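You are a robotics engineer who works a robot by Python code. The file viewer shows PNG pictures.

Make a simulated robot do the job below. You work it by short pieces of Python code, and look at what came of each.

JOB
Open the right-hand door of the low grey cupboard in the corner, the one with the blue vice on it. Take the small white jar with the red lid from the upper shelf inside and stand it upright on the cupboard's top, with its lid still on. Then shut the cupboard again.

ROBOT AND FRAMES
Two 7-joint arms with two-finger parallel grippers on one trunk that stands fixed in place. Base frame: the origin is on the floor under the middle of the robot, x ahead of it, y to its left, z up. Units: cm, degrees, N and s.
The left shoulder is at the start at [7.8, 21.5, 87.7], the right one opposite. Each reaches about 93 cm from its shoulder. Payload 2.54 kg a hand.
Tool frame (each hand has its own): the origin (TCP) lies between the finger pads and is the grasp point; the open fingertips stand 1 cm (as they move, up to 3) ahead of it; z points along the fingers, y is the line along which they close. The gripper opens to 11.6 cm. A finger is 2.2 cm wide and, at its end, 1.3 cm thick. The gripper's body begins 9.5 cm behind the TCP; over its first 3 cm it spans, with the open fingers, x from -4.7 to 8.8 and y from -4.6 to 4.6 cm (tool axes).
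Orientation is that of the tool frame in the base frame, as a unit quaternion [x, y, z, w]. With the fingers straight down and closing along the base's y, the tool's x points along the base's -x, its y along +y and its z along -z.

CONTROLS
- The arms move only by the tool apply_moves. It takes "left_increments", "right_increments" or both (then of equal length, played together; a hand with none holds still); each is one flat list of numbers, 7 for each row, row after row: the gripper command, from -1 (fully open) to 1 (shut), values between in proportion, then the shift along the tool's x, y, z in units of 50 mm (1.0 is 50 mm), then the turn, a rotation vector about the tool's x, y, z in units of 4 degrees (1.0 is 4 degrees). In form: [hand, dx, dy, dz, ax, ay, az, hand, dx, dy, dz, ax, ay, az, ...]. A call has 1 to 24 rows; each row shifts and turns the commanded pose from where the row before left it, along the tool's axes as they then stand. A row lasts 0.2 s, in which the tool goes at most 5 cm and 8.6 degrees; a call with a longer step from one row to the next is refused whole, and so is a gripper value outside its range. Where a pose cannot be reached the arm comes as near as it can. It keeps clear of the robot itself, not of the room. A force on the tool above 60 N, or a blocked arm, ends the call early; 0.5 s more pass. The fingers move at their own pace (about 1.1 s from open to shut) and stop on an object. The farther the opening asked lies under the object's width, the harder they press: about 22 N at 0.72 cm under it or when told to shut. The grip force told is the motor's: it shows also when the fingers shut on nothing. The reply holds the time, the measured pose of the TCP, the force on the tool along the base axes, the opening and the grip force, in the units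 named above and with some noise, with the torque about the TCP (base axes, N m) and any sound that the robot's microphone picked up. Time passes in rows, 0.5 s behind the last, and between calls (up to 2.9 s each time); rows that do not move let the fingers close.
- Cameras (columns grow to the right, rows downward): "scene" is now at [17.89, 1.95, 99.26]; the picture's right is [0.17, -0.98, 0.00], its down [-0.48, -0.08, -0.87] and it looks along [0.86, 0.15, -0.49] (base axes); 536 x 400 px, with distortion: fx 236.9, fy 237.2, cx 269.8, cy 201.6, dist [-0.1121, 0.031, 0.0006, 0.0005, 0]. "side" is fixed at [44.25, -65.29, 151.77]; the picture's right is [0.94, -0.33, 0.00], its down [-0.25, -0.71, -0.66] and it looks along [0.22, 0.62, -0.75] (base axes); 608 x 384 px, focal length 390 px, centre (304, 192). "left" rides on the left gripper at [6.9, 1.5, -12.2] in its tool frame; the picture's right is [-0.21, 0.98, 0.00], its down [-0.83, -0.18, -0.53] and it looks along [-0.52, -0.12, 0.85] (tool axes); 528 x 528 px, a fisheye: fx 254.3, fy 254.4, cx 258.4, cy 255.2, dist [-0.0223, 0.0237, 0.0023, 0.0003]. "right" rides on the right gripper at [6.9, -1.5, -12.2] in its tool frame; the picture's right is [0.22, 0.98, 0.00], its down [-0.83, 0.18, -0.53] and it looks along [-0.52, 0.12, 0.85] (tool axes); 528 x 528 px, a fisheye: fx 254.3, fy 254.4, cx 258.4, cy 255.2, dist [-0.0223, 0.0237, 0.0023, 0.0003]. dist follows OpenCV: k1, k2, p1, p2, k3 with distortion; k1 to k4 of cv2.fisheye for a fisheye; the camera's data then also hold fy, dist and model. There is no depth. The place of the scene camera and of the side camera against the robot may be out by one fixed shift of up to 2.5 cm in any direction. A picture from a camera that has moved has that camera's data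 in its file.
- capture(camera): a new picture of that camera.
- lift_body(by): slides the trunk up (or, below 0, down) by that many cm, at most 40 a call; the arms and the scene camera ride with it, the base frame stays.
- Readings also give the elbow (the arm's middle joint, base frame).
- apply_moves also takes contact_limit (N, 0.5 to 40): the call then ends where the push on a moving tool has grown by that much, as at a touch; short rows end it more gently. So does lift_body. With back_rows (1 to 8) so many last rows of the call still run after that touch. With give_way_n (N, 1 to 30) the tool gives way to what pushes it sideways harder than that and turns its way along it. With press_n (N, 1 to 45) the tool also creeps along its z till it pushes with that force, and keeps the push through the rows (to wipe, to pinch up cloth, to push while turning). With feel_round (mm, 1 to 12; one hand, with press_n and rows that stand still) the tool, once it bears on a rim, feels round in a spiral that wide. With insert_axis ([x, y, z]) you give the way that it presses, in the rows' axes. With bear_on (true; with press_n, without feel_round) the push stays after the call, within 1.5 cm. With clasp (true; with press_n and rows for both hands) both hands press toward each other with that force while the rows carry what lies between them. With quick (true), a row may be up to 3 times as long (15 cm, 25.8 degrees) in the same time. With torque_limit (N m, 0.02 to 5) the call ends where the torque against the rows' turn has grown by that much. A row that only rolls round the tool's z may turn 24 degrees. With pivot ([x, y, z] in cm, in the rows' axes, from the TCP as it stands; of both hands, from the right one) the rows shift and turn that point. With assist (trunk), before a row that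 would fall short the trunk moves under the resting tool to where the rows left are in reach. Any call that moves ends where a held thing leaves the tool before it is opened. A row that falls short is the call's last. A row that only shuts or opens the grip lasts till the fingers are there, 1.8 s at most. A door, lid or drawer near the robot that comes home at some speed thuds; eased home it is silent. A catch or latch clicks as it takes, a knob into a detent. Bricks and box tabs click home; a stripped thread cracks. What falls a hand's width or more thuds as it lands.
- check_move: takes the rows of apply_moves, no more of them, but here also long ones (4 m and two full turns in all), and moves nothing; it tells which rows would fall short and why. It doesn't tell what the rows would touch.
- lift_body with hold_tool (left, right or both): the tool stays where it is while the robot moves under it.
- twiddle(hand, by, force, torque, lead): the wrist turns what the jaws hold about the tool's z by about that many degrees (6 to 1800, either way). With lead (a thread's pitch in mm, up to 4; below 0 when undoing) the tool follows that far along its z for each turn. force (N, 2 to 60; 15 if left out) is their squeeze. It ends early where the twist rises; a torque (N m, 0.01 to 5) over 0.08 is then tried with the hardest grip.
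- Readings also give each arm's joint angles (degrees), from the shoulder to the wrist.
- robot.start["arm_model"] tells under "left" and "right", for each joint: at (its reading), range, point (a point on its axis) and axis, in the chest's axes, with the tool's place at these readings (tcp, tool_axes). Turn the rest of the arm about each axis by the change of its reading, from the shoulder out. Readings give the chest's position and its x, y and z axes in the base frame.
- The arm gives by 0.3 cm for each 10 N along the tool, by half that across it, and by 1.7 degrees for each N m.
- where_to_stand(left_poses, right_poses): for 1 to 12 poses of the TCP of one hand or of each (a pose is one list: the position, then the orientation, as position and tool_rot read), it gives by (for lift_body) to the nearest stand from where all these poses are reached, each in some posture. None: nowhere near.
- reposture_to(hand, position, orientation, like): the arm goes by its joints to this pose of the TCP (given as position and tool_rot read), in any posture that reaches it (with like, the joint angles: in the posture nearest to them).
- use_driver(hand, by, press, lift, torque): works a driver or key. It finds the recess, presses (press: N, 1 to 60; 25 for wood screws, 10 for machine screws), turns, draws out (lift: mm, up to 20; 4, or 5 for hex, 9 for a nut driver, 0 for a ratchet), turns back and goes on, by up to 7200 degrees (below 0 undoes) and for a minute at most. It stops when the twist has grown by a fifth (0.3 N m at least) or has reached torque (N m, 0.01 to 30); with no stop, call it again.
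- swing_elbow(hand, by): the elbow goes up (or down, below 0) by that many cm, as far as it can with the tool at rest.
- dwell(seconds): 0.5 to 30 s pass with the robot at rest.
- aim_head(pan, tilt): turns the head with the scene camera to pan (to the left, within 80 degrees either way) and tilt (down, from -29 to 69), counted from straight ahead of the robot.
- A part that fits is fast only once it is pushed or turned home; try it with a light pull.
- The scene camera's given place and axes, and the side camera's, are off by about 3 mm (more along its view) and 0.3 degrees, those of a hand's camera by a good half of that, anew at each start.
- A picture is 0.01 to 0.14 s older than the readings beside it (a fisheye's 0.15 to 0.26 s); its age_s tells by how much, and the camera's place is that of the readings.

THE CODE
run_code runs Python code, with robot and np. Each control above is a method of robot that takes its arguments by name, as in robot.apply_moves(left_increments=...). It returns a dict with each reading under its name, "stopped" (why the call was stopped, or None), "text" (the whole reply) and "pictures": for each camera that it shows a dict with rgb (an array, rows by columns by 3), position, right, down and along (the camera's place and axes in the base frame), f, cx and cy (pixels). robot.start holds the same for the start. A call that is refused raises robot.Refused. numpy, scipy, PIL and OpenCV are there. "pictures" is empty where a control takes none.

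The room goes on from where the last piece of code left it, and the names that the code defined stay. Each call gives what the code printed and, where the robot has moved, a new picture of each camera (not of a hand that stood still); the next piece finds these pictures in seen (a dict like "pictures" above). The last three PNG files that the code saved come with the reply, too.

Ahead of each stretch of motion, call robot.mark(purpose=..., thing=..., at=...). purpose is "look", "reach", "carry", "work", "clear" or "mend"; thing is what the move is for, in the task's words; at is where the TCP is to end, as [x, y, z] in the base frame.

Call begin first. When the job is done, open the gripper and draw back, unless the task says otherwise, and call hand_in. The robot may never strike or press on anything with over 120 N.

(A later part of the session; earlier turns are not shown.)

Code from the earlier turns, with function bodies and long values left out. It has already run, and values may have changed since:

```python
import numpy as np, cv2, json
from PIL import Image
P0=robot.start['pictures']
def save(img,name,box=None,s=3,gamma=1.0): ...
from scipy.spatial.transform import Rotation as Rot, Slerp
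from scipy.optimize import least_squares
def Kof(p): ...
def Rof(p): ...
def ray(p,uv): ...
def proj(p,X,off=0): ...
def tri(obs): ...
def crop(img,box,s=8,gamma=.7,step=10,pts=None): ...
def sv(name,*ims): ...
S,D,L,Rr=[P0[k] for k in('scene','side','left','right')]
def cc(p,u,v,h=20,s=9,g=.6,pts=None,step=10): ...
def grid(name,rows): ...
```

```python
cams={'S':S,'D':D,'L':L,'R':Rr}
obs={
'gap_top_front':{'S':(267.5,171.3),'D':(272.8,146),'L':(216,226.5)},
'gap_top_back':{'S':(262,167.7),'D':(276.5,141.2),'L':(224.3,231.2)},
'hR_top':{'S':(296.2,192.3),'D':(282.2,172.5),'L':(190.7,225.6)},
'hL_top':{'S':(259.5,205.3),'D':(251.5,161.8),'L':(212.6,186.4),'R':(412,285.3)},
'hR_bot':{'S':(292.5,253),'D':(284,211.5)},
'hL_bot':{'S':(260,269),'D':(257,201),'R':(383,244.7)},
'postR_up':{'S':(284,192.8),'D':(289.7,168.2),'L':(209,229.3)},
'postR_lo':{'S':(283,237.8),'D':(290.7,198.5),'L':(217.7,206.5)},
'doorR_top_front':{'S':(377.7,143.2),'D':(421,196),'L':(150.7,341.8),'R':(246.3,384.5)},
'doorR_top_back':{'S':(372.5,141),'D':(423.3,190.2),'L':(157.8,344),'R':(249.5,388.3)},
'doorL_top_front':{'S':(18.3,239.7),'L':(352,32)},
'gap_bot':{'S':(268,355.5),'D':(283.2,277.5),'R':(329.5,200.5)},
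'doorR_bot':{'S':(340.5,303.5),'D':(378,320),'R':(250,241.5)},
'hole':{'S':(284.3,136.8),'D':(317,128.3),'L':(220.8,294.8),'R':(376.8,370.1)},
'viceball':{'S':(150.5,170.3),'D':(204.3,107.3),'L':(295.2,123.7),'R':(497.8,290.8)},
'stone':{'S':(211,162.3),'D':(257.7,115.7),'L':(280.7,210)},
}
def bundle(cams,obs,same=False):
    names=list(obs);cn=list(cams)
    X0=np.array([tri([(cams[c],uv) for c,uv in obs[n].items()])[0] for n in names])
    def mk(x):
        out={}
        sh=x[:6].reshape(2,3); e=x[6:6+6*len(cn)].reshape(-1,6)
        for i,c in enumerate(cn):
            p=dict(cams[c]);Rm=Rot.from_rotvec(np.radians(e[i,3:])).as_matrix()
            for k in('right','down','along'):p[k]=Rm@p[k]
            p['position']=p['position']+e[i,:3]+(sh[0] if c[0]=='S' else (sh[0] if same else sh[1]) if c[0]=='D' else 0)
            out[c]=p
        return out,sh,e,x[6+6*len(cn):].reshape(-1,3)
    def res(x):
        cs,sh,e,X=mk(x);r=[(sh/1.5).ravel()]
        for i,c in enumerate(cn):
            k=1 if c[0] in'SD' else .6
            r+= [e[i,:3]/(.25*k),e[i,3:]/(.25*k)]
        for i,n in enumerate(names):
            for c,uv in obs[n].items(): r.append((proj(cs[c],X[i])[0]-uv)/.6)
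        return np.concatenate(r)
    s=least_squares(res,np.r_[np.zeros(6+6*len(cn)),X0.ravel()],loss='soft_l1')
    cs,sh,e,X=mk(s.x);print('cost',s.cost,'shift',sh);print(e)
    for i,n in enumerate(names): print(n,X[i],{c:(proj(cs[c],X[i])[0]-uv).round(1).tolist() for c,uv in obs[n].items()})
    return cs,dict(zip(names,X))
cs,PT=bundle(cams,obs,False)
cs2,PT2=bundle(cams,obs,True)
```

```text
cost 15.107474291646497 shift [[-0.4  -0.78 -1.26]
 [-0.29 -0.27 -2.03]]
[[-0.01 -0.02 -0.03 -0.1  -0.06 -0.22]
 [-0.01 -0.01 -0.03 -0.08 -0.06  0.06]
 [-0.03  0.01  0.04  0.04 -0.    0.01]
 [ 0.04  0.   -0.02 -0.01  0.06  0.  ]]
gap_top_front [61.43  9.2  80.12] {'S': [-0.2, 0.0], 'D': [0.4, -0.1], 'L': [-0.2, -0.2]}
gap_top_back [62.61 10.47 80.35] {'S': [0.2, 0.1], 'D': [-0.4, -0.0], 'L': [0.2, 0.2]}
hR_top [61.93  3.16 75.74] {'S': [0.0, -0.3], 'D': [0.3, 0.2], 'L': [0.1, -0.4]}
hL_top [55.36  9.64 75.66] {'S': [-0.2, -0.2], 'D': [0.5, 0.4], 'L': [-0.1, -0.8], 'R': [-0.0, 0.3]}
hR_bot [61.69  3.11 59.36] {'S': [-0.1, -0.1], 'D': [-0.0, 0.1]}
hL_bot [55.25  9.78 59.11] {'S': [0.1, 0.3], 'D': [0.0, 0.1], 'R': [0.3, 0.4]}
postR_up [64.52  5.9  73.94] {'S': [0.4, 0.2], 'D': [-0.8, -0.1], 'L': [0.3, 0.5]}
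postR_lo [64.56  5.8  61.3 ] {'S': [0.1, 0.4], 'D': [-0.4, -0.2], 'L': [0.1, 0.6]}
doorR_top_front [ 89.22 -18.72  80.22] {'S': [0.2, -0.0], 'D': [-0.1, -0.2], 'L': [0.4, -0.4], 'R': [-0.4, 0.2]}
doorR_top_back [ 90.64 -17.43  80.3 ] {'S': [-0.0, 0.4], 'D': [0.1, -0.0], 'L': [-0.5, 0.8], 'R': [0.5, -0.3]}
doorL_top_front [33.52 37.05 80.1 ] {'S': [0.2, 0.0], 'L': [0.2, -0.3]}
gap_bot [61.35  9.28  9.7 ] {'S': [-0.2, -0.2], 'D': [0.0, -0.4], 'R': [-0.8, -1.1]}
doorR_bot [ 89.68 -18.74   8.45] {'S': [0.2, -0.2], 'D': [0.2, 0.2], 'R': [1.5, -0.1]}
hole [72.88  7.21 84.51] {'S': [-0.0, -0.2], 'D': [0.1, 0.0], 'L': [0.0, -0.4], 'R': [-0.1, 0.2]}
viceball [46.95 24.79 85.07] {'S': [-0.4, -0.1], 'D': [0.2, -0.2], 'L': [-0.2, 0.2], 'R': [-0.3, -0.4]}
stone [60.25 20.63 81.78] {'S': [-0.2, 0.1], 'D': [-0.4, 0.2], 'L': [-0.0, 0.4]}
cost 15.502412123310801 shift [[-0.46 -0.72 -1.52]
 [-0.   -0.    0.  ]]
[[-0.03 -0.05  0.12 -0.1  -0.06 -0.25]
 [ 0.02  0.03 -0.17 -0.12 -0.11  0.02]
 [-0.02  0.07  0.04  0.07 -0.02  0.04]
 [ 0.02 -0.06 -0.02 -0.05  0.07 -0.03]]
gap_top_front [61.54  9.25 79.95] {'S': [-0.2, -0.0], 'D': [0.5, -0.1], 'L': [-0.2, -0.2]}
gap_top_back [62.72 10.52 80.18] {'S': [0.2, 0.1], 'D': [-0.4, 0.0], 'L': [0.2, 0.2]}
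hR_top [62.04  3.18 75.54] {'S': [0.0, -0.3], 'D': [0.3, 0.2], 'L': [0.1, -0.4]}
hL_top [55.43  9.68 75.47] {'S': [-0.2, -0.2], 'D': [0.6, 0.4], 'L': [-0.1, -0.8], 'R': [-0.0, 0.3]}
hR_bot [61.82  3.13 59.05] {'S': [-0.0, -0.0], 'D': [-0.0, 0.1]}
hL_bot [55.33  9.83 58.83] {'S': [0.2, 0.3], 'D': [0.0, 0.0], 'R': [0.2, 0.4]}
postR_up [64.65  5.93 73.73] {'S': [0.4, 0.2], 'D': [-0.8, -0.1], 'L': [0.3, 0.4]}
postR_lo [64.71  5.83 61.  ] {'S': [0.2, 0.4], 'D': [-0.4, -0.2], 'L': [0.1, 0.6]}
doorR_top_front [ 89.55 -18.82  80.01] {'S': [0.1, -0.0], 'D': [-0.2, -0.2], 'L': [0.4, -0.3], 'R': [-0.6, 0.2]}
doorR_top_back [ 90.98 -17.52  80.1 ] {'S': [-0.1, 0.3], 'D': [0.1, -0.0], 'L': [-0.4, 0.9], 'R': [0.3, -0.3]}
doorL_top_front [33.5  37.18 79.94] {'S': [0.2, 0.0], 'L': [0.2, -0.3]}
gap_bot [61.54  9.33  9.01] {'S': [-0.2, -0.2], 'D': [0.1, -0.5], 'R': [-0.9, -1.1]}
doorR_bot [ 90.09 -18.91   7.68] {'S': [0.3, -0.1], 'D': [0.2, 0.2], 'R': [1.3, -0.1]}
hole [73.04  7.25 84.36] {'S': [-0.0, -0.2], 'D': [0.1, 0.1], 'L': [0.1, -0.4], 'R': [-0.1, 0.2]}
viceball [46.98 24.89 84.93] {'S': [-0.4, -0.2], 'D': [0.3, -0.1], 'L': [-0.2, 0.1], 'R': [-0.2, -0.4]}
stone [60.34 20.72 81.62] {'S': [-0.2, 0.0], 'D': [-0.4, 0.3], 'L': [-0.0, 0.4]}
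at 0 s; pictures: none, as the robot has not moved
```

```python
O=np.array([61.48,9.22,0]);U=np.array([1,-1,0])/2**.5;N=np.array([1,1,0])/2**.5;Z=np.array([0,0,1.])
def toC(X): X=np.array(X,float)-O; return np.stack([X@U,X@N,X@Z],-1)
def toB(a,b,z): return O+a*U+b*N+z*Z
def onz(p,uv,z): d=ray(p,uv);return p['position']+d*(z-p['position'][2])/d[2]
for n in PT: print(n,toC(PT[n]))
print('wall floor')
for c,uv in [('D',(445,262)),('D',(412,383)),('S',(348,284)),('S',(453,368)),('R',(111,108)),('R',(248,281)),('L',(60,173)),('L',(189,244))]:
    X=onz(cs[c],uv,0);print(c,X,toC(X))
print('top back corners')
for c,uv in [('D',(457,99)),('D',(232,42)),('L',(487,192))]:
    X=onz(cs[c],uv,80.2);print(c,X,toC(X))
X,e=tri([(cs['R'],(186,130)),(cs['L'],(96,165))]);print('bucket',X,toC(X),e)
X,e=tri([(cs['R'],(365,128)),(cs['L'],(170,87)),(cs['D'],(186,290))]);print('body front',X,toC(X),e)
# top-down view of the top
def ortho(p,z,ar=(-45,60),br=(-10,45),s=12):
    a=np.arange(ar[0],ar[1],1/s);b=np.arange(br[1],br[0],-1/s);A,B=np.meshgrid(a,b)
    X=O+A.reshape(-1,1)*U+B.reshape(-1,1)*N+z*Z
    uv=proj(p,X).reshape(*A.shape,2).astype(np.float32)
    im=cv2.remap(p['rgb'],uv[...,0],uv[...,1],cv2.INTER_CUBIC)
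    im=np.ascontiguousarray((255*(im/255.)**.7).astype(np.uint8))
    for aa in range(int(ar[0])//5*5+5,int(ar[1]),5):
        cv2.putText(im,str(aa),(int((aa-ar[0])*s)-8,12),0,.4,(255,255,0),1)
        for bb in range(int(br[0])//5*5+5,int(br[1]),5):
            cv2.circle(im,(int((aa-ar[0])*s),int((br[1]-bb)*s)),1,(255,255,0),-1)
            cv2.putText(im,str(bb),(2,int((br[1]-bb)*s)+4),0,.4,(255,255,0),1)
    return im
grid('a.png',[[ortho(cs['L'],80.2)],[ortho(cs['D'],80.2)]])
AM=robot.start['arm_model']
def fk(q,chest=(4.7,-0.09,87.67),side='right'):
    m=AM[side];R=np.eye(3);t=np.zeros(3);pts=[]
    for i in range(7):
        p=np.array(m['point'][i]);ax=np.array(m['axis'][i]);ax=ax/np.linalg.norm(ax)
        pts.append(R@p+t)
        Ri=Rot.from_rotvec(ax*np.radians(q[i]-m['at'][i])).as_matrix()
        t=R@(p-Ri@p)+t;R=R@Ri
    c=np.array(chest)
    return R@np.array(m['tcp'])+t+c,R@np.array(m['tool_axes']).T,np.array(pts)+c
def ori(head,pitch=0,roll=0):
    h,p=np.radians([head,pitch]);z=np.array([np.cos(h)*np.cos(p),np.sin(h)*np.cos(p),-np.sin(p)])
    x=np.array([np.cos(h)*np.sin(p),np.sin(h)*np.sin(p),np.cos(p)])
    return Rot.from_matrix(np.stack([x,np.cross(z,x),z],1))*Rot.from_euler('z',roll,degrees=True)
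def ik(p,R,q0,chest=(4.7,-0.09,87.67),side='right',w=.002):
    lo,hi=np.array(AM[side]['range']).T;q0=np.clip(q0,lo+.01,hi-.01)
    def r(q):
        t,M,_=fk(q,chest,side);return np.r_[t-p,30*(R.inv()*Rot.from_matrix(M)).as_rotvec(),w*(q-q0)]
    s=least_squares(r,q0,bounds=(lo,hi));return s.x,np.linalg.norm(s.fun[:6])
q0=np.array(robot.start['right_joint angles']);print(fk(q0))
H=np.array([61.92,3.15,67.4])
rng=np.random.default_rng(0)
for roll in (0,180):
    print('roll',roll)
    for k in range(10):
        lo,hi=np.array(AM['right']['range']).T
        q,e=ik(H,ori(45,0,roll),q0 if k==0 else rng.uniform(lo,hi))
        if e<.1: print(k,q.round(0),fk(q)[2][3])
```

```text
gap_top_front [-0.02 -0.05 80.12]
gap_top_back [-0.08  1.69 80.35]
hR_top [ 4.6  -3.96 75.74]
hL_top [-4.62 -4.03 75.66]
hR_bot [ 4.46 -4.17 59.36]
hL_bot [-4.8  -4.01 59.11]
postR_up [ 4.5  -0.2  73.94]
postR_lo [ 4.6  -0.24 61.3 ]
doorR_top_front [39.37 -0.14 80.22]
doorR_top_back [39.46  1.78 80.3 ]
doorL_top_front [-39.45  -0.09  80.1 ]
gap_bot [-0.14 -0.05  9.7 ]
doorR_bot [39.71  0.17  8.45]
hole [ 9.48  6.63 84.51]
viceball [-21.29   0.74  85.07]
stone [-8.94  7.2  81.78]
wall floor
D [131.91  -1.72   0.  ] [57.54 42.06  0.  ]
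D [ 93.53 -40.74   0.  ] [ 57.99 -12.66   0.  ]
S [109.58 -25.41  -0.  ] [58.5   9.52 -0.  ]
S [ 71.29 -62.78   0.  ] [ 57.85 -43.98   0.  ]
R [ 38.25 -95.88   0.  ] [ 57.89 -90.74   0.  ]
R [119.29 -14.85   0.  ] [57.9  23.86  0.  ]
L [ 37.96 -96.94   0.  ] [ 58.44 -91.69   0.  ]
L [102.78 -31.81   0.  ] [58.22  0.19  0.  ]
top back corners
D [118.78  11.06  80.2 ] [39.21 41.82 80.2 ]
D [62.73 65.92 80.2 ] [-39.21  40.98  80.2 ]
L [63.5  66.45 80.2 ] [-39.04  41.9   80.2 ]
bucket [ 43.48 -50.95  23.7 ] [ 29.82 -55.28  23.7 ] [array([-0.4,  0.8]), array([-0.1, -0.7])]
body front [29.19 -1.95 44.26] [-14.93 -30.72  44.26] [array([-7.3, -2.2]), array([ 0.7, -2.2]), array([ 0.3, -6.1])]
(array([ 39.98, -26.71,  98.59]), array([[-1., -0.,  0.],
       [-0.,  1., -0.],
       [-0., -0., -1.]]), array([[  7.7 , -15.15,  87.67],
       [  7.7 , -21.59,  87.67],
       [  8.71, -28.91,  95.13],
       [ 12.7 , -45.06, 113.22],
       [ 21.75, -40.02, 117.09],
       [ 39.98, -26.71, 122.09],
       [ 39.98, -26.7 , 116.59]]))
roll 0
5 [  20.   24.  -35.  109. -139.   20.   -8.] [ 20.35 -34.5   57.63]
6 [   8.   -7.   -9.  109. -126.   46.  -50.] [ 14.43 -17.32  53.53]
7 [  41.   39.  -64.  109.  -25.  -15. -102.] [ 26.87 -42.1   66.69]
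roll 180
1 [  7. -20.   2. 109.  51. -57. -61.] [13.71 -9.45 55.34]
2 [ 34.  35. -55. 109.  -4. -13.  51.] [ 24.95 -40.54  63.75]
3 [ 49.  41. -75. 109. -40. -19.  99.] [ 28.98 -43.24  70.14]
4 [  13.   11.  -23.  109. -128.   30.  149.] [ 17.21 -27.79  54.51]
5 [ 28.  32. -47. 109.  16. -14.  26.] [ 23.27 -38.73  61.36]
8 [ 19.  23. -34. 109.  42. -20. -10.] [ 20.12 -34.08  57.36]
9 [  8.  -7.  -8. 109.  54. -47. -51.] [ 14.35 -16.8   53.59]
at 0 s; pictures: a.png
```

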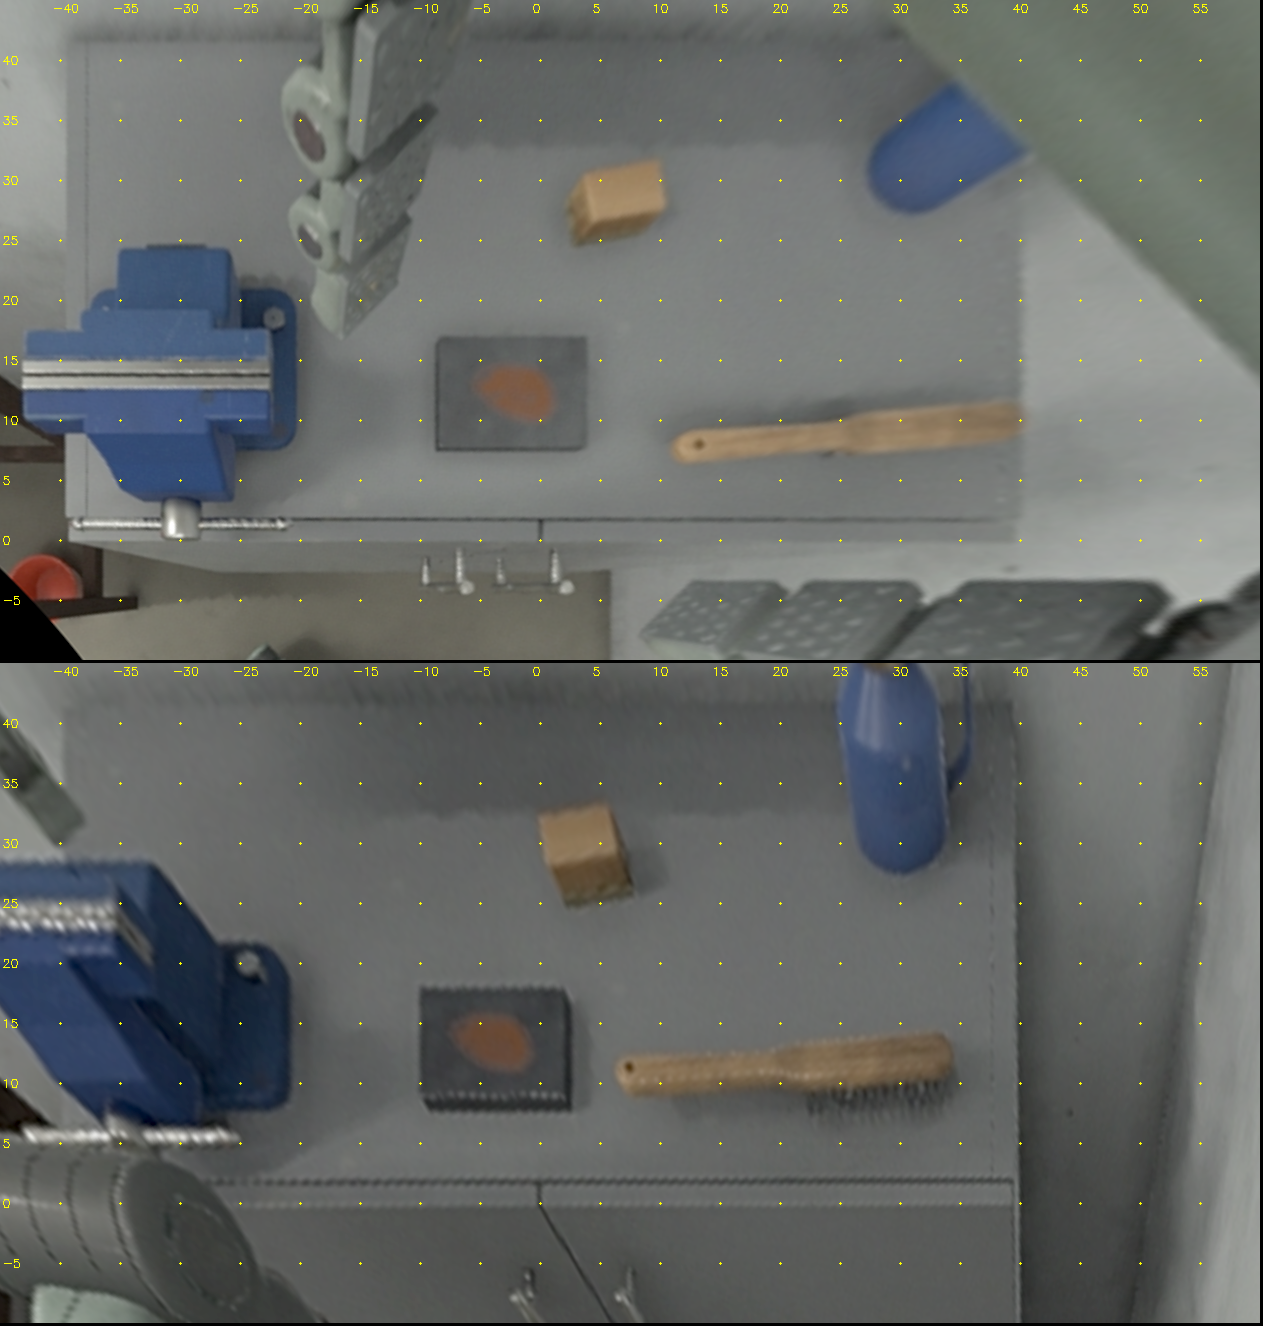

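```python
HG=np.array([39.5,0.5])
def doorpt(th,a,b,z):
    c,s=np.cos(np.radians(th)),np.sin(np.radians(th));v=np.array([a,b])-HG
    return toB(HG[0]+c*v[0]-s*v[1],HG[1]+s*v[0]+c*v[1],z)
def rows_from(p0,R0,poses,grips):
    out=[];p,R=np.array(p0,float),R0
    grips=np.broadcast_to(grips,len(poses))
    for (p1,R1),g in zip(poses,grips):
        out+=[float(g)]+list(R.inv().apply(np.array(p1)-p)/5)+list(np.degrees((R.inv()*R1).as_rotvec())/4)
        p,R=np.array(p1,float),R1
    return [float(x) for x in out]
st=robot.start
p0=np.array(st['right_position']);R0=Rot.from_quat(st['right_tool_rot'])
for roll in(0,180):
    R1=ori(20,0,roll);p1=H-R1.apply([0,0,10])
    sl=Slerp([0,1],Rot.concatenate([R0,R1]));n=22
    poses=[(p0+(p1-p0)*t,sl(t)) for t in np.linspace(0,1,n+1)[1:]]
    print(roll,np.degrees((R0.inv()*R1).magnitude()))
    r=robot.check_move(right_increments=rows_from(p0,R0,poses,-1));print(r)
    q=q0.copy()
    for i,(p,R) in enumerate(poses):
        q,e=ik(p,R,q)
        if i%3==0: print(i,q.round(0),round(e,2),fk(q)[2][3])
```

```text
0 165.8939699171418
{'stopped': None, 'text': 'right hand would fall short: row 20, 21, 22 (row 20: joint 1, 2 at its end (1 is at the shoulder); short by 1.6 cm and 6.0 degrees; another posture of the arm reaches the last pose; with assist the robot looks for a place from which the rows are in reach)', 'right hand would fall short': 'row 20, 21, 22 (row 20: joint 1, 2 at its end (1 is at the shoulder); short by 1.6 cm and 6.0 degrees; another posture of the arm reaches the last pose; with assist the robot looks for a place from which the rows are in reach)', 'pictures': {}}
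0 [  -9.  135.   39.  101.  -36.   98. -139.] 0.0 [ 13.13 -45.6  112.62]
3 [ -11.  129.   35.  106.  -30.   84. -124.] 0.0 [ 13.56 -48.08 109.87]
6 [ -12.  122.   30.  114.  -28.   65. -112.] 0.0 [ 13.31 -50.81 106.2 ]
9 [ -13.  115.   23.  124.  -28.   42. -101.] 0.0 [ 13.13 -52.88 102.52]
12 [-23. 113.  20. 134. -27.  12. -96.] 0.0 [ 14.97 -53.6   99.95]
15 [-55. 114.  36. 140. -32. -22. -88.] 0.0 [ 21.25 -53.01  95.31]
18 [-66. 144.  30. 139. -37. -70. -60.] 0.0 [ 34.96 -41.11  97.9 ]
21 [-66. 147.  34. 138. -25. -75. -47.] 8.22 [ 35.74 -39.72  98.33]
180 91.7672561280699
{'stopped': None, 'text': 'right hand would fall short: row 12, 13, 14, 15, 16, 17, 18, 19, 20, 21, 22 (row 12: joint 4 at its end (1 is at the shoulder); short by 1.0 cm and 2.0 degrees; another posture of the arm reaches the last pose; with assist the robot looks for a place from which the rows are in reach)', 'right hand would fall short': 'row 12, 13, 14, 15, 16, 17, 18, 19, 20, 21, 22 (row 12: joint 4 at its end (1 is at the shoulder); short by 1.0 cm and 2.0 degrees; another posture of the arm reaches the last pose; with assist the robot looks for a place from which the rows are in reach)', 'pictures': {}}
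0 [  -7.  135.   41.  104.  -41.   97. -142.] 0.0 [ 12.41 -45.54 112.83]
3 [  -6.  132.   41.  117.  -49.   81. -136.] 0.0 [ 11.75 -46.9  111.58]
6 [  -6.  131.   40.  129.  -62.   63. -125.] 0.0 [ 11.87 -47.31 111.12]
9 [ -10.  134.   37.  140.  -86.   48. -105.] 0.0 [ 13.6  -45.94 112.19]
12 [ -20.  144.   36.  144. -124.   42.  -70.] 1.65 [ 19.3  -41.01 114.45]
15 [ -48.  147.   45.  144. -158.   66.  -55.] 2.54 [ 31.15 -39.47 106.62]
18 [ -66.  147.   57.  143. -164.   80.  -63.] 5.82 [ 35.79 -39.24  98.99]
21 [ -66.  147.   58.  139. -164.   74.  -67.] 13.71 [ 35.79 -39.23  99.02]
at 0 s; pictures: scene, side
```

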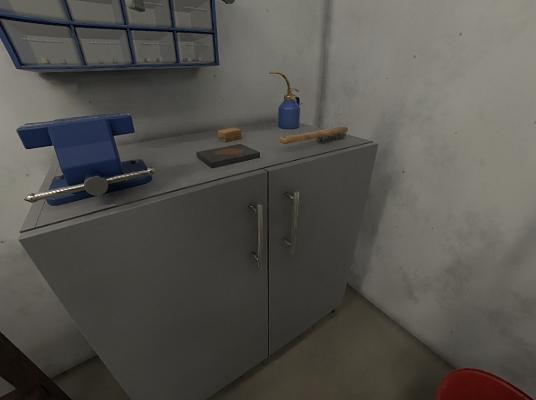

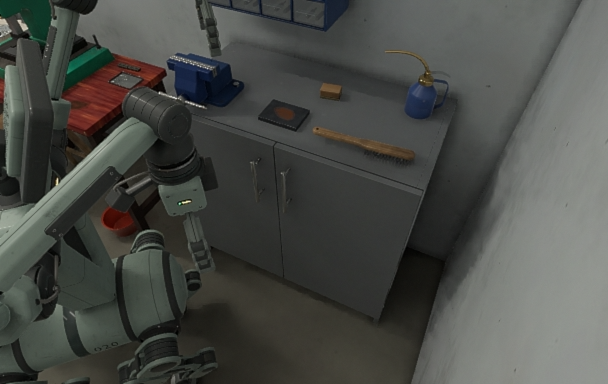

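```python
def handpts():
    P=[(x,y,z) for x in(-1.1,1.1) for y in(-8,8) for z in(1,-5)]+[(x,y,z) for x in(-4.7,8.8) for y in(-4.6,4.6) for z in(-9.5,-12.5)]+[(10,0,-14),(0,0,3)]
    return np.array(P,float)
HP=handpts()
def boxdist(C,lo,hi):
    d=np.maximum(np.maximum(np.array(lo)-C,C-np.array(hi)),0);return np.linalg.norm(d,axis=-1)
def evalpath(qa,qb,side='right',chest=(4.7,-0.09,87.67),verbose=False):
    pa,pb=fk(qa,chest,side)[0],fk(qb,chest,side)[0];dev=0;cl=99;wl=99;ln=0;zmin=999;pp=pa;rot=0;Mp=fk(qa,chest,side)[1]
    for t in np.linspace(0,1,21):
        p,M,J=fk(qa+(qb-qa)*t,chest,side);u=(pb-pa)/np.linalg.norm(pb-pa);s=np.clip((p-pa)@u,0,np.linalg.norm(pb-pa))
        dev=max(dev,np.linalg.norm(p-pa-s*u));C=toC(HP@M.T+p)
        c=boxdist(C,(-40,-4.6,0),(40,42,85)).min();cl=min(cl,c);wl=min(wl,58-max(C[:,0].max(),toC(J)[:,0].max()+6));ln+=np.linalg.norm(p-pp);pp=p;zmin=min(zmin,p[2])
        rot+=np.degrees(Rot.from_matrix(Mp.T@M).magnitude());Mp=M
        if verbose: print(round(t,2),p,toC(p),'z',M[:,2],'x',M[:,0],'elb',J[3],round(c,1))
    return dict(dev=round(dev,1),cl=round(cl,1),wall=round(wl,1),len=round(ln),sink=round(min(pa[2],pb[2])-zmin,1),rot=round(rot))
def manifold(p,R,side='right',chest=(4.7,-0.09,87.67),n=80):
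    lo,hi=np.array(AM[side]['range']).T;out=[]
    for k in range(n):
        q,e=ik(p,R,rng.uniform(lo,hi),chest,side,w=.0005)
        if e<.1 and all(np.abs(q-o).max()>14 for o in out): out.append(q)
    return sorted(out,key=lambda q:(q[5]>0,q[2]))
for head,back in((25,10),):
  for roll in(0,180):
    R1=ori(head,0,roll);p1=H-R1.apply([0,0,back]);print(head,back,roll,p1)
    for q in manifold(p1,R1): print(q.round(0),fk(q)[2][3],{k:float(v) for k,v in evalpath(q0,q).items()})
```

```text
25 10 0 [52.86 -1.08 67.4 ]
[ 102.   18. -147.  130.  -28.  -93.  -43.] [ 40.9  -31.54  92.92] {'dev': 19.5, 'cl': 0.4, 'wall': 25.6, 'len': 73.0, 'sink': 0.5, 'rot': 189.0}
[  76.   40. -118.  130.  -39.  -75.  -70.] [ 34.68 -42.55  79.85] {'dev': 20.7, 'cl': 4.4, 'wall': 25.7, 'len': 65.0, 'sink': 0.0, 'rot': 172.0}
[ 54.  44. -95. 130. -42. -63. -84.] [ 28.96 -44.65  72.02] {'dev': 20.0, 'cl': 5.1, 'wall': 26.7, 'len': 63.0, 'sink': 0.0, 'rot': 172.0}
[ 35.  43. -74. 130. -42. -54. -96.] [ 23.5  -44.07  65.9 ] {'dev': 18.6, 'cl': 5.1, 'wall': 27.1, 'len': 60.0, 'sink': 0.0, 'rot': 172.0}
[  11.   32.  -48.  130.  -35.  -40. -120.] [ 14.62 -39.05  58.07] {'dev': 15.8, 'cl': 5.1, 'wall': 27.1, 'len': 56.0, 'sink': 0.0, 'rot': 173.0}
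[  -5.   15.  -30.  130.  -14.  -30. -158.] [  6.5  -29.45  53.53] {'dev': 13.4, 'cl': 5.1, 'wall': 26.6, 'len': 52.0, 'sink': 0.2, 'rot': 182.0}
[  -8.    9.  -26.  130.   -4.  -29. -172.] [  4.56 -26.    53.04] {'dev': 13.6, 'cl': 5.1, 'wall': 26.5, 'len': 53.0, 'sink': 0.3, 'rot': 188.0}
[-11.   2. -22. 130.   6. -29. 172.] [  2.72 -21.98  52.97] {'dev': 14.5, 'cl': 5.1, 'wall': 26.3, 'len': 54.0, 'sink': 0.7, 'rot': 485.0}
[-18. -23. -10. 130.  33. -38. 126.] [-0.57 -7.59 56.61] {'dev': 21.3, 'cl': 5.1, 'wall': 25.8, 'len': 68.0, 'sink': 4.3, 'rot': 487.0}
[  78.   39. -120.  130.  141.   76.  112.] [ 35.21 -42.16  80.7 ] {'dev': 11.8, 'cl': 4.8, 'wall': 26.6, 'len': 78.0, 'sink': 0.0, 'rot': 428.0}
[  60.   44. -101.  130.  139.   66.  100.] [ 30.55 -44.41  74.04] {'dev': 13.3, 'cl': 5.1, 'wall': 26.9, 'len': 78.0, 'sink': 0.0, 'rot': 431.0}
[ 45.  44. -85. 130. 138.  59.  91.] [ 26.44 -44.65  69.07] {'dev': 14.7, 'cl': 5.1, 'wall': 27.1, 'len': 79.0, 'sink': 0.0, 'rot': 434.0}
[ 31.  42. -70. 130. 139.  52.  81.] [ 22.22 -43.66  64.63] {'dev': 16.1, 'cl': 5.1, 'wall': 27.1, 'len': 81.0, 'sink': -0.0, 'rot': 437.0}
[  7.  29. -43. 130. 148.  37.  53.] [ 12.69 -37.28  56.73] {'dev': 21.0, 'cl': 5.1, 'wall': 23.2, 'len': 91.0, 'sink': 0.1, 'rot': 444.0}
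[ -4.  16. -31. 130. 164.  30.  26.] [  7.08 -30.36  53.74] {'dev': 26.0, 'cl': 5.1, 'wall': 20.5, 'len': 104.0, 'sink': 2.8, 'rot': 449.0}
[ -14.   -5.  -18.  130. -164.   30.  -23.] [  1.29 -17.95  53.4 ] {'dev': 33.4, 'cl': 5.1, 'wall': 25.6, 'len': 93.0, 'sink': 16.0, 'rot': 175.0}
[ -18.  -23.  -10.  130. -147.   38.  -54.] [-0.57 -7.59 56.62] {'dev': 30.5, 'cl': 5.1, 'wall': 25.8, 'len': 90.0, 'sink': 15.6, 'rot': 167.0}
25 10 180 [52.86 -1.08 67.4 ]
[ 102.   18. -147.  130.  -28.  -93.  137.] [ 40.9  -31.53  92.92] {'dev': 19.5, 'cl': 0.4, 'wall': 24.0, 'len': 73.0, 'sink': 0.5, 'rot': 336.0}
[  78.   39. -120.  130.  -39.  -76.  112.] [ 35.16 -42.2   80.6 ] {'dev': 20.6, 'cl': 4.3, 'wall': 23.3, 'len': 65.0, 'sink': 0.0, 'rot': 335.0}
[ 55.  44. -95. 130. -42. -64.  97.] [ 29.12 -44.63  72.21] {'dev': 20.0, 'cl': 5.1, 'wall': 24.4, 'len': 63.0, 'sink': 0.0, 'rot': 334.0}
[ 32.  42. -72. 130. -41. -53.  82.] [ 22.75 -43.83  65.14] {'dev': 18.4, 'cl': 5.1, 'wall': 26.2, 'len': 60.0, 'sink': 0.0, 'rot': 331.0}
[ 14.  35. -52. 130. -37. -42.  65.] [ 16.19 -40.3   59.27] {'dev': 16.3, 'cl': 5.1, 'wall': 27.1, 'len': 56.0, 'sink': -0.0, 'rot': 327.0}
[  2.  24. -39. 130. -27. -34.  44.] [ 10.52 -34.94  55.38] {'dev': 14.4, 'cl': 5.1, 'wall': 26.9, 'len': 54.0, 'sink': 0.0, 'rot': 323.0}
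[ -7.  10. -27. 130.  -7. -29.  12.] [  5.1  -27.03  53.14] {'dev': 13.4, 'cl': 5.1, 'wall': 26.5, 'len': 52.0, 'sink': 0.3, 'rot': 322.0}
[-11.   3. -22. 130.   5. -29.  -6.] [  2.89 -22.4   52.96] {'dev': 14.3, 'cl': 5.1, 'wall': 26.3, 'len': 54.0, 'sink': 0.6, 'rot': 324.0}
[-15.  -9. -16. 130.  21. -32. -31.] [  0.6  -15.44  53.9 ] {'dev': 17.2, 'cl': 5.1, 'wall': 26.0, 'len': 59.0, 'sink': 1.9, 'rot': 329.0}
[-18. -23. -10. 130.  33. -38. -54.] [-0.57 -7.59 56.61] {'dev': 21.3, 'cl': 5.1, 'wall': 25.8, 'len': 68.0, 'sink': 4.3, 'rot': 337.0}
[  87.   34. -130.  130.  144.   82.  -61.] [ 37.61 -39.65  84.83] {'dev': 11.0, 'cl': 4.4, 'wall': 26.4, 'len': 79.0, 'sink': 0.0, 'rot': 313.0}
[ 49.  45. -89. 130. 138.  61. -87.] [ 27.65 -44.71  70.46] {'dev': 14.3, 'cl': 5.1, 'wall': 27.0, 'len': 79.0, 'sink': 0.0, 'rot': 312.0}
[ 33.  43. -72. 130. 139.  53. -98.] [ 22.89 -43.88  65.28] {'dev': 15.8, 'cl': 5.1, 'wall': 27.2, 'len': 81.0, 'sink': 0.0, 'rot': 315.0}
[ -18.  -23.  -10.  130. -147.   38.  126.] [-0.57 -7.59 56.62] {'dev': 30.5, 'cl': 5.1, 'wall': 25.7, 'len': 90.0, 'sink': 15.6, 'rot': 330.0}
at 0 s; pictures: none, as the robot has not moved
```

```python
H=toB(4.58,-4.03,67.6)
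def arc(th0,th1,h0,h1,n,ahead=0.8):
    out=[]
    for t in np.linspace(0,1,n+1)[1:]:
        R=ori(h0+(h1-h0)*t);out.append((doorpt(th0+(th1-th0)*t,4.58,-4.03,67.6)-R.apply([0,0,ahead]),R))
    return out
for head in(18,):
  R1=ori(head);p1=H-R1.apply([0,0,11])
  for like in([35,43,-74,130,-42,-54,-96],[22,38,-62,130,-39,-47,-107]):
    q1,e=ik(p1,R1,np.array(like,float));print(q1,e,evalpath(q0,q1,verbose=like[0]==35))
    q=q1
    for s in(8,5,3,.8): q,e=ik(H-R1.apply([0,0,s]),R1,q)
    print('grasp',q.round(0),fk(q)[2][3])
    for i,(p,R) in enumerate(arc(0,75,head,75,25)):
        q,e=ik(p,R,q)
        if i%3==0: print(i,q.round(0),round(e,2),fk(q)[2][3],toC(fk(q)[2][5]))
```

```text
0.0 [ 39.98 -26.71  98.59] [ 10.2  -40.61  98.59] z [ 0. -0. -1.] x [-1. -0. -0.] elb [ 12.7  -45.06 113.22] 32.1
0.05 [ 42.27 -27.98  96.4 ] [ 12.73 -39.89  96.4 ] z [ 0.08  0.14 -0.99] x [-0.99  0.11 -0.06] elb [ 11.7  -47.33 111.13] 30.6
0.1 [ 44.54 -29.09  94.23] [ 15.11 -39.07  94.23] z [ 0.16  0.27 -0.95] x [-0.97  0.22 -0.1 ] elb [ 10.83 -49.39 108.79] 29.3
0.15 [ 46.74 -30.    92.08] [ 17.31 -38.15  92.08] z [ 0.24  0.38 -0.89] x [-0.94  0.34 -0.11] elb [ 10.11 -51.22 106.25] 28.1
0.2 [ 48.86 -30.67  89.93] [ 19.29 -37.13  89.93] z [ 0.32  0.47 -0.82] x [-0.89  0.45 -0.09] elb [  9.54 -52.8  103.52] 27.0
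0.25 [ 50.88 -31.08  87.79] [ 21.   -35.99  87.79] z [ 0.4   0.55 -0.73] x [-0.84  0.54 -0.05] elb [  9.15 -54.13 100.63] 25.9
0.3 [ 52.76 -31.18  85.65] [ 22.4  -34.73  85.65] z [ 0.48  0.61 -0.63] x [-0.78  0.63  0.01] elb [  8.96 -55.18  97.63] 25.0
0.35 [ 54.49 -30.95  83.54] [ 23.46 -33.35  83.54] z [ 0.55  0.64 -0.53] x [-0.72  0.69  0.09] elb [  8.96 -55.94  94.55] 24.0
0.4 [ 56.04 -30.35  81.45] [ 24.14 -31.83  81.45] z [ 0.62  0.66 -0.43] x [-0.66  0.73  0.18] elb [  9.17 -56.41  91.42] 23.1
0.45 [ 57.39 -29.37  79.43] [ 24.4  -30.18  79.43] z [ 0.67  0.66 -0.33] x [-0.6   0.75  0.28] elb [  9.57 -56.59  88.29] 22.1
0.5 [ 58.51 -28.    77.49] [ 24.22 -28.42  77.49] z [ 0.72  0.65 -0.24] x [-0.54  0.75  0.39] elb [ 10.18 -56.47  85.19] 20.9
0.55 [ 59.38 -26.25  75.66] [ 23.59 -26.56  75.66] z [ 0.77  0.62 -0.16] x [-0.48  0.72  0.5 ] elb [ 10.98 -56.05  82.16] 19.0
0.6 [ 59.96 -24.12  73.97] [ 22.5  -24.65  73.97] z [ 0.81  0.58 -0.09] x [-0.42  0.68  0.6 ] elb [ 11.95 -55.35  79.25] 17.1
0.65 [ 60.23 -21.66  72.46] [ 20.95 -22.72  72.46] z [ 0.84  0.54 -0.03] x [-0.37  0.62  0.7 ] elb [ 13.09 -54.37  76.47] 15.2
0.7 [ 60.15 -18.9   71.14] [ 18.94 -20.82  71.14] z [0.87 0.5  0.01] x [-0.32  0.54  0.78] elb [ 14.37 -53.11  73.86] 13.3
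0.75 [ 59.69 -15.9   70.03] [ 16.5  -19.03  70.03] z [0.89 0.46 0.04] x [-0.27  0.45  0.85] elb [ 15.77 -51.6   71.46] 11.1
0.8 [ 58.85 -12.75  69.14] [ 13.67 -17.4   69.14] z [0.91 0.41 0.05] x [-0.21  0.36  0.91] elb [ 17.26 -49.86  69.27] 9.0
0.85 [57.59 -9.51 68.47] [ 10.5  -16.    68.47] z [0.92 0.38 0.05] x [-0.16  0.26  0.95] elb [ 18.83 -47.89  67.34] 7.3
0.9 [55.92 -6.29 68.01] [  7.04 -14.9   68.01] z [0.94 0.35 0.04] x [-0.11  0.17  0.98] elb [ 20.43 -45.72  65.66] 6.0
0.95 [53.85 -3.18 67.73] [  3.37 -14.16  67.73] z [0.95 0.32 0.02] x [-0.05  0.08  1.  ] elb [ 22.05 -43.37  64.25] 5.1
1.0 [51.41 -0.27 67.6 ] [ -0.41 -13.83  67.6 ] z [0.95 0.31 0.  ] x [-0. -0.  1.] elb [ 23.66 -40.86  63.12] 4.7
[  32.03   36.51  -75.16  130.55  -44.62  -65.43 -101.15] 0.00023153851903032975 {'dev': np.float64(20.1), 'cl': np.float64(4.7), 'wall': np.float64(27.0), 'len': 62, 'sink': np.float64(0.0), 'rot': 177}
grasp [  40.   29.  -72.  114.  -37.  -58. -100.] [ 28.69 -36.72  64.02]
0 [ 40.  33. -72. 117. -37. -55. -99.] 0.0 [ 27.62 -39.1   64.75] [ -5.3  -27.92  67.59]
3 [ 37.  47. -70. 124. -38. -44. -92.] 0.0 [ 23.65 -45.8   67.97] [ -1.18 -34.32  67.59]
6 [ 32.  60. -65. 127. -47. -29. -79.] 0.0 [ 18.69 -50.95  71.98] [  3.87 -40.09  67.59]
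9 [ 23.  70. -53. 124. -83. -15. -38.] 0.0 [ 14.05 -53.91  75.69] [  9.75 -45.12  67.59]
12 [  38.   80.  -70.  117. -131.  -24.   17.] 0.0 [ 13.29 -55.67  81.67] [ 16.34 -49.27  67.6 ]
15 [  45.   82.  -75.  105. -155.  -38.   44.] 0.0 [ 12.98 -55.95  83.18] [ 23.51 -52.45  67.6 ]
18 [  61.   79.  -89.   90. -164.  -55.   55.] 0.0 [ 15.12 -55.61  83.59] [ 31.12 -54.57  67.6 ]
21 [  76.   72. -106.   70. -164.  -74.   59.] 0.0 [ 20.1  -54.17  83.99] [ 39.   -55.58  67.6 ]
24 [  74.   57. -107.   38. -163.  -96.   65.] 0.0 [ 27.39 -49.93  81.5 ] [ 47.   -55.44  67.6 ]
[  19.42   32.47  -62.46  130.55  -45.09  -57.35 -110.37] 0.00020351510450473663 {'dev': np.float64(19.1), 'cl': np.float64(4.7), 'wall': np.float64(27.0), 'len': 61, 'sink': np.float64(0.2), 'rot': 177}
grasp [  30.   24.  -60.  114.  -38.  -51. -110.] [ 24.84 -34.51  59.96]
0 [  29.   29.  -60.  117.  -36.  -49. -109.] 0.0 [ 23.87 -36.99  60.65] [ -5.3  -27.92  67.59]
3 [  26.   43.  -57.  124.  -34.  -38. -104.] 0.0 [ 20.38 -44.06  63.94] [ -1.18 -34.32  67.59]
6 [ 19.  55. -49. 127. -37. -23. -94.] 0.0 [ 15.86 -49.43  68.  ] [  3.87 -40.09  67.59]
9 [  2.  59. -26. 124. -42.  -1. -87.] 0.0 [ 10.09 -51.09  68.89] [  9.74 -45.12  67.59]
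12 [ -8.  58.  -9. 117. -36.  21. -90.] 0.0 [  7.11 -51.08  68.72] [ 16.33 -49.27  67.59]
15 [ -6.  59.  -4. 105. -31.  40. -92.] 0.0 [  7.72 -51.49  69.37] [ 23.5  -52.45  67.59]
18 [  4.  59.  -7.  90. -29.  58. -92.] 0.0 [ 10.89 -51.57  69.78] [ 31.1  -54.58  67.59]
21 [ 21.  56. -14.  70. -32.  78. -92.] 0.0 [ 16.53 -50.45  69.83] [ 38.99 -55.59  67.59]
24 [ 45.  49. -23.  38. -41. 100. -96.] 0.0 [ 25.7  -47.34  72.12] [ 46.98 -55.45  67.59]
at 0 s; pictures: none, as the robot has not moved
```

```python
R1=ori(20);p1=H-R1.apply([0,0,11])
q1,e=ik(p1,R1,np.array([16,32,-57,130,-42,-52,-114.]));print(q1,e,evalpath(q0,q1))
robot.mark(purpose='reach',thing='handle of the right-hand cupboard door',at=[float(x) for x in H])
r=robot.reposture_to(hand='right',position=p1.tolist(),orientation=R1.as_quat().tolist(),like=q1.tolist())
print(r['text'])
```

```text
[  15.25   32.47  -57.19  130.95  -42.98  -51.53 -113.51] 2.9313646068979452e-05 {'dev': np.float64(17.9), 'cl': np.float64(5.1), 'wall': np.float64(27.1), 'len': 59, 'sink': np.float64(0.2), 'rot': 175}
t: 2.6
left_position: [51.69, 19.26, 106.97]
left_tool_rot: [-0.001, 1.0, -0.002, -0.001]
left_force: [-0.1, -0.6, 0.7]
left_moment: [0.04, 0.05, 0.02]
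left_gripper_width: 11.58
left_grasp_force: 0.1
left_joint angles: [148.3, 24.7, -118.3, 61.4, 135.8, -115.2, 33.8]
left_elbow: [25.6, 34.43, 114.73]
right_position: [51.06, -29.45, 79.49]
right_tool_rot: [0.267, 0.873, 0.375, 0.162]
right_force: [-6.5, -0.1, -1.7]
right_moment: [0.08, -0.54, -0.39]
right_gripper_width: 11.57
right_grasp_force: 0.1
right_joint angles: [14.8, 101.8, -9.5, 117.5, -51.9, 46.8, -131.2]
right_elbow: [8.08, -55.69, 94.64]
the right forearm leant on something, up to 40 N
trunk travel left (down, up): [-11.4, 17.6]
chest position: [4.91, 0.28, 87.71]
chest axes: [[1.0, 0.0, -0.0021], [0.0, 1.0, -0.0039], [0.0021, 0.0039, 1.0]]
head pan, tilt: [10.0, 29.1]
hardest press of base, trunk or arm so far: 36 N
stops so far: 1
stopped (right hand): the arm was blocked (forearm on something outside); the commanded pose is now the measured one
at 3 s; hardest press of base, trunk or arm so far: 36 N; pictures: scene, right, side
```

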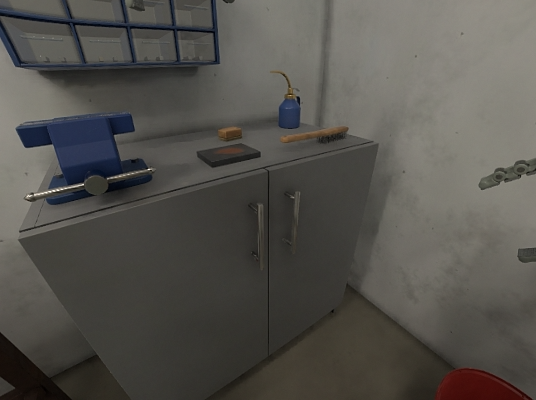

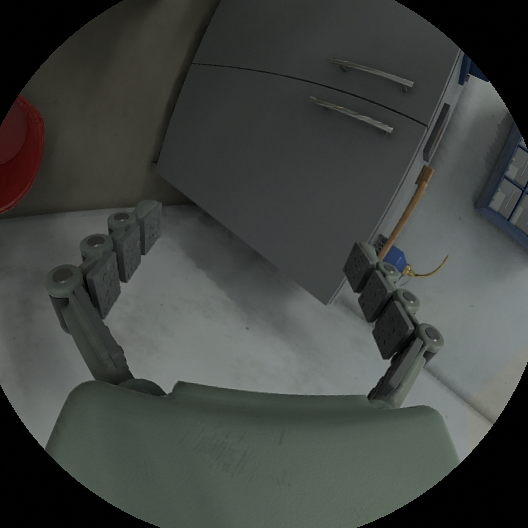

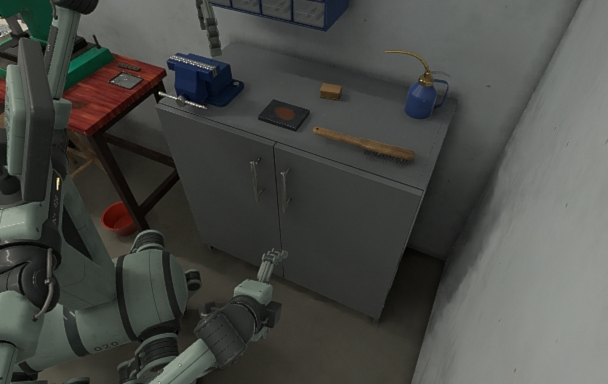

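```python
P1=dict(seen)
for c,uv in [('R',(213,29)),('R',(125,98)),('L',(93,79)),('L',(67,164))]:
    X=onz(cs[c],uv,0);print(c,X,toC(X))
qn=np.array(r['right_joint angles']);print(fk(qn)[2],toC(fk(qn)[2]))
robot.mark(purpose='mend',thing='what the right forearm touched',at=r['right_position'])
r=robot.aim_head(pan=-78,tilt=15);print(r['text'])
c=robot.capture(camera='scene');SR=c['pictures']['scene'];save(SR['rgb'],'a.png',s=2.5,gamma=.7)
```

```text
R [ -0.57 -54.21   0.  ] [  0.98 -88.73   0.  ]
R [ 33.38 -88.78   0.  ] [ 49.43 -89.16   0.  ]
L [ -0.46 -53.95   0.  ] [  0.87 -88.47   0.  ]
L [ 35.26 -88.8    0.  ] [ 50.77 -87.85   0.  ]
[[  7.7  -15.15  87.67]
 [  7.7  -21.59  87.67]
 [  7.15 -31.87  89.74]
 [  7.86 -55.91  94.78]
 [ 18.55 -53.09  95.15]
 [ 39.52 -43.34  95.  ]
 [ 42.18 -40.19  91.36]] [[-20.8  -55.26  87.67]
 [-16.24 -59.81  87.67]
 [ -9.36 -67.47  89.74]
 [  8.14 -83.97  94.78]
 [ 13.71 -74.42  95.15]
 [ 21.63 -52.7   95.  ]
 [ 21.29 -48.59  91.36]]
t: 3.5
left_position: [51.59, 19.37, 107.03]
left_tool_rot: [0.0, 1.0, -0.004, 0.001]
left_force: [0.3, 0.4, -0.4]
left_moment: [-0.12, 0.02, 0.03]
left_gripper_width: 11.58
left_grasp_force: 0.1
left_joint angles: [148.3, 24.8, -118.3, 61.4, 135.8, -115.2, 33.8]
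left_elbow: [25.67, 34.65, 114.92]
right_position: [51.49, -29.25, 79.58]
right_tool_rot: [0.266, 0.874, 0.373, 0.162]
right_force: [4.0, 2.3, 1.8]
right_moment: [-0.22, 0.26, 0.05]
right_gripper_width: 11.57
right_grasp_force: 0.1
right_joint angles: [10.3, 101.0, -4.5, 116.9, -53.0, 47.4, -130.2]
right_elbow: [8.78, -56.07, 94.4]
the right forearm leant on something, up to 60 N
trunk travel left (down, up): [-11.3, 17.6]
chest position: [4.81, 0.37, 87.8]
chest axes: [[1.0, 0.0, -0.0002], [0.0, 1.0, -0.0061], [0.0002, 0.0061, 1.0]]
head pan, tilt: [12.8, 29.5]
hardest press of base, trunk or arm so far: 46 N
stops so far: 2
stopped: the robot was blocked; the commanded pose is now the measured one
at 4 s; hardest press of base, trunk or arm so far: 46 N; pictures: scene, right, side, a.png
```

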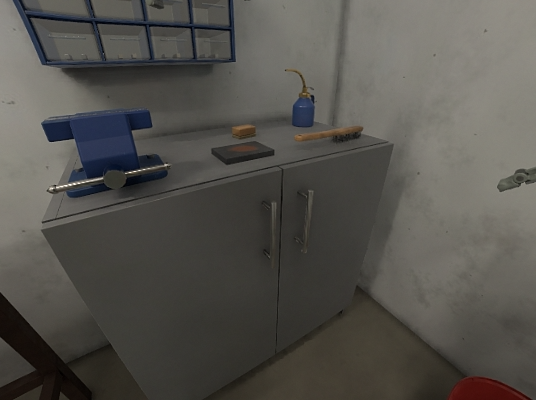

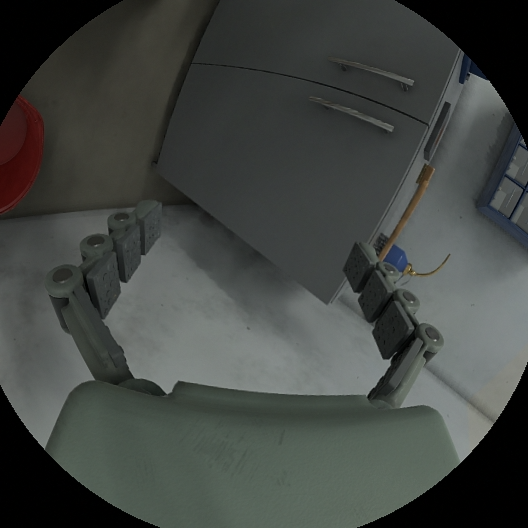

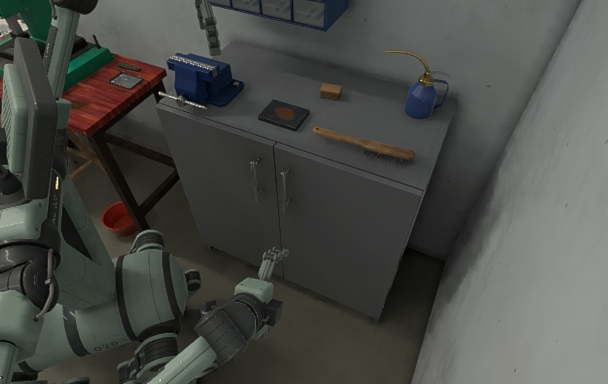

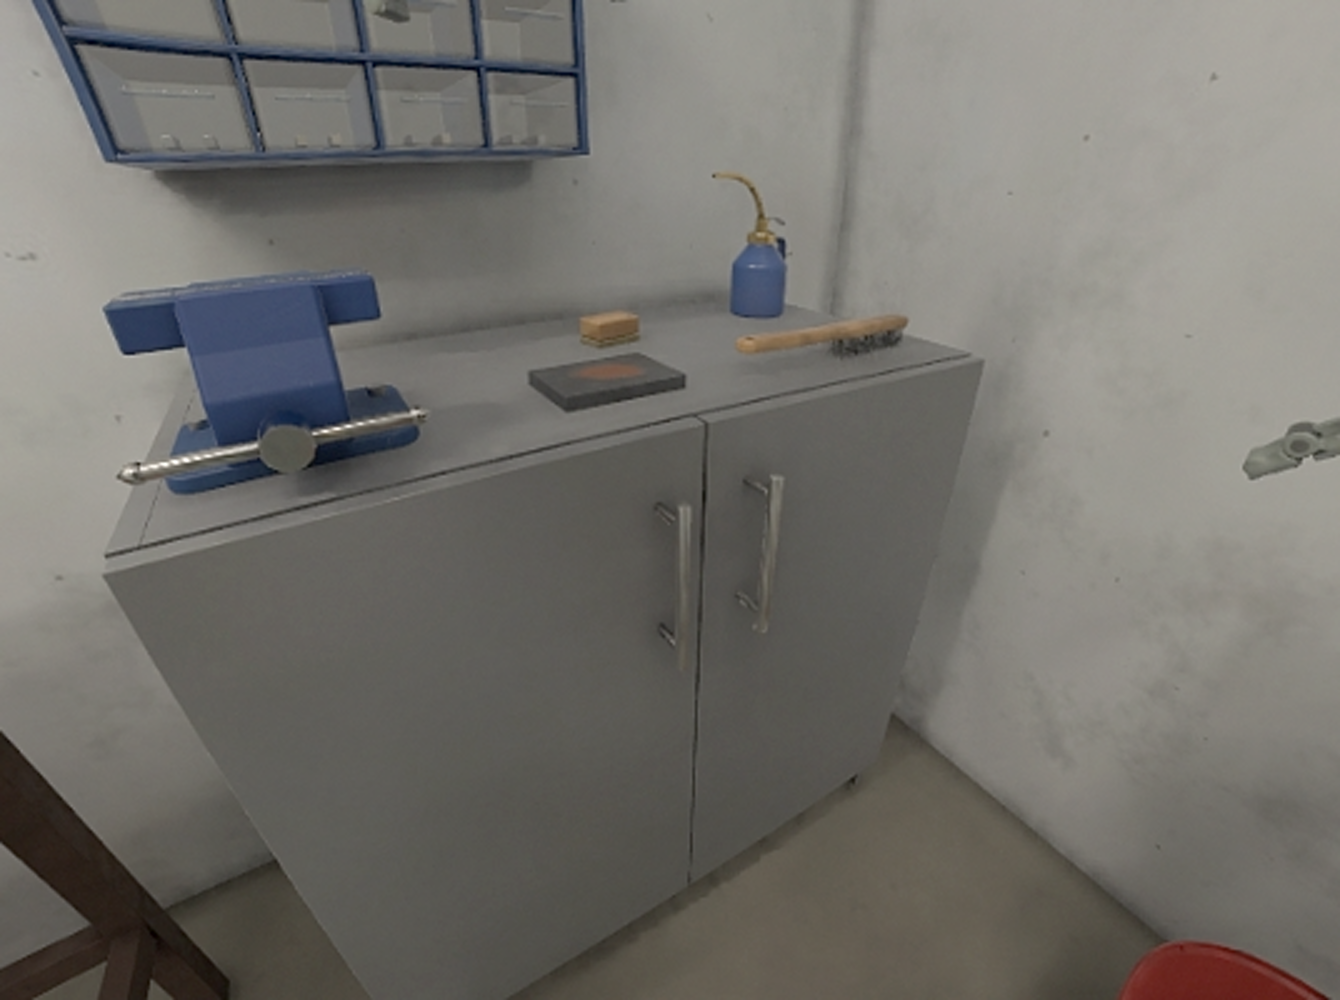

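```python
pp=np.array(r['right_position'])
robot.mark(purpose='mend',thing='lift the right forearm off the bench',at=(pp+[0,0,10]).tolist())
r=robot.lift_body(by=10);print(r['text'])
```

```text
t: 5.2
left_position: [51.36, 18.91, 107.26]
left_tool_rot: [-0.001, 1.0, 0.001, 0.0]
left_force: [1.0, -0.1, -0.4]
left_moment: [-0.02, 0.02, -0.01]
left_gripper_width: 11.58
left_grasp_force: 0.0
left_joint angles: [148.4, 24.6, -118.3, 61.2, 135.8, -115.4, 33.8]
left_elbow: [25.82, 34.45, 114.95]
right_position: [51.69, -29.63, 79.19]
right_tool_rot: [0.267, 0.875, 0.371, 0.159]
right_force: [-0.6, -0.1, -0.4]
right_moment: [-0.02, -0.03, 0.01]
right_gripper_width: 11.57
right_grasp_force: 0.1
right_joint angles: [6.1, 104.1, -2.3, 116.4, -49.9, 45.4, -132.2]
right_elbow: [8.96, -55.5, 96.06]
the right forearm leant on something, up to 70 N
trunk travel left (down, up): [-11.3, 17.6]
chest position: [4.65, -0.0, 87.72]
chest axes: [[1.0, 0.0, -0.0002], [0.0, 1.0, -0.0002], [0.0002, 0.0002, 1.0]]
head pan, tilt: [12.8, 29.5]
hardest press of base, trunk or arm so far: 69 N
stops so far: 3
stopped: the arm was blocked (right forearm on something outside, right, 0.90 m up); the commanded pose is now the measured one
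at 5 s; hardest press of base, trunk or arm so far: 69 N; pictures: scene, right, left, side
```

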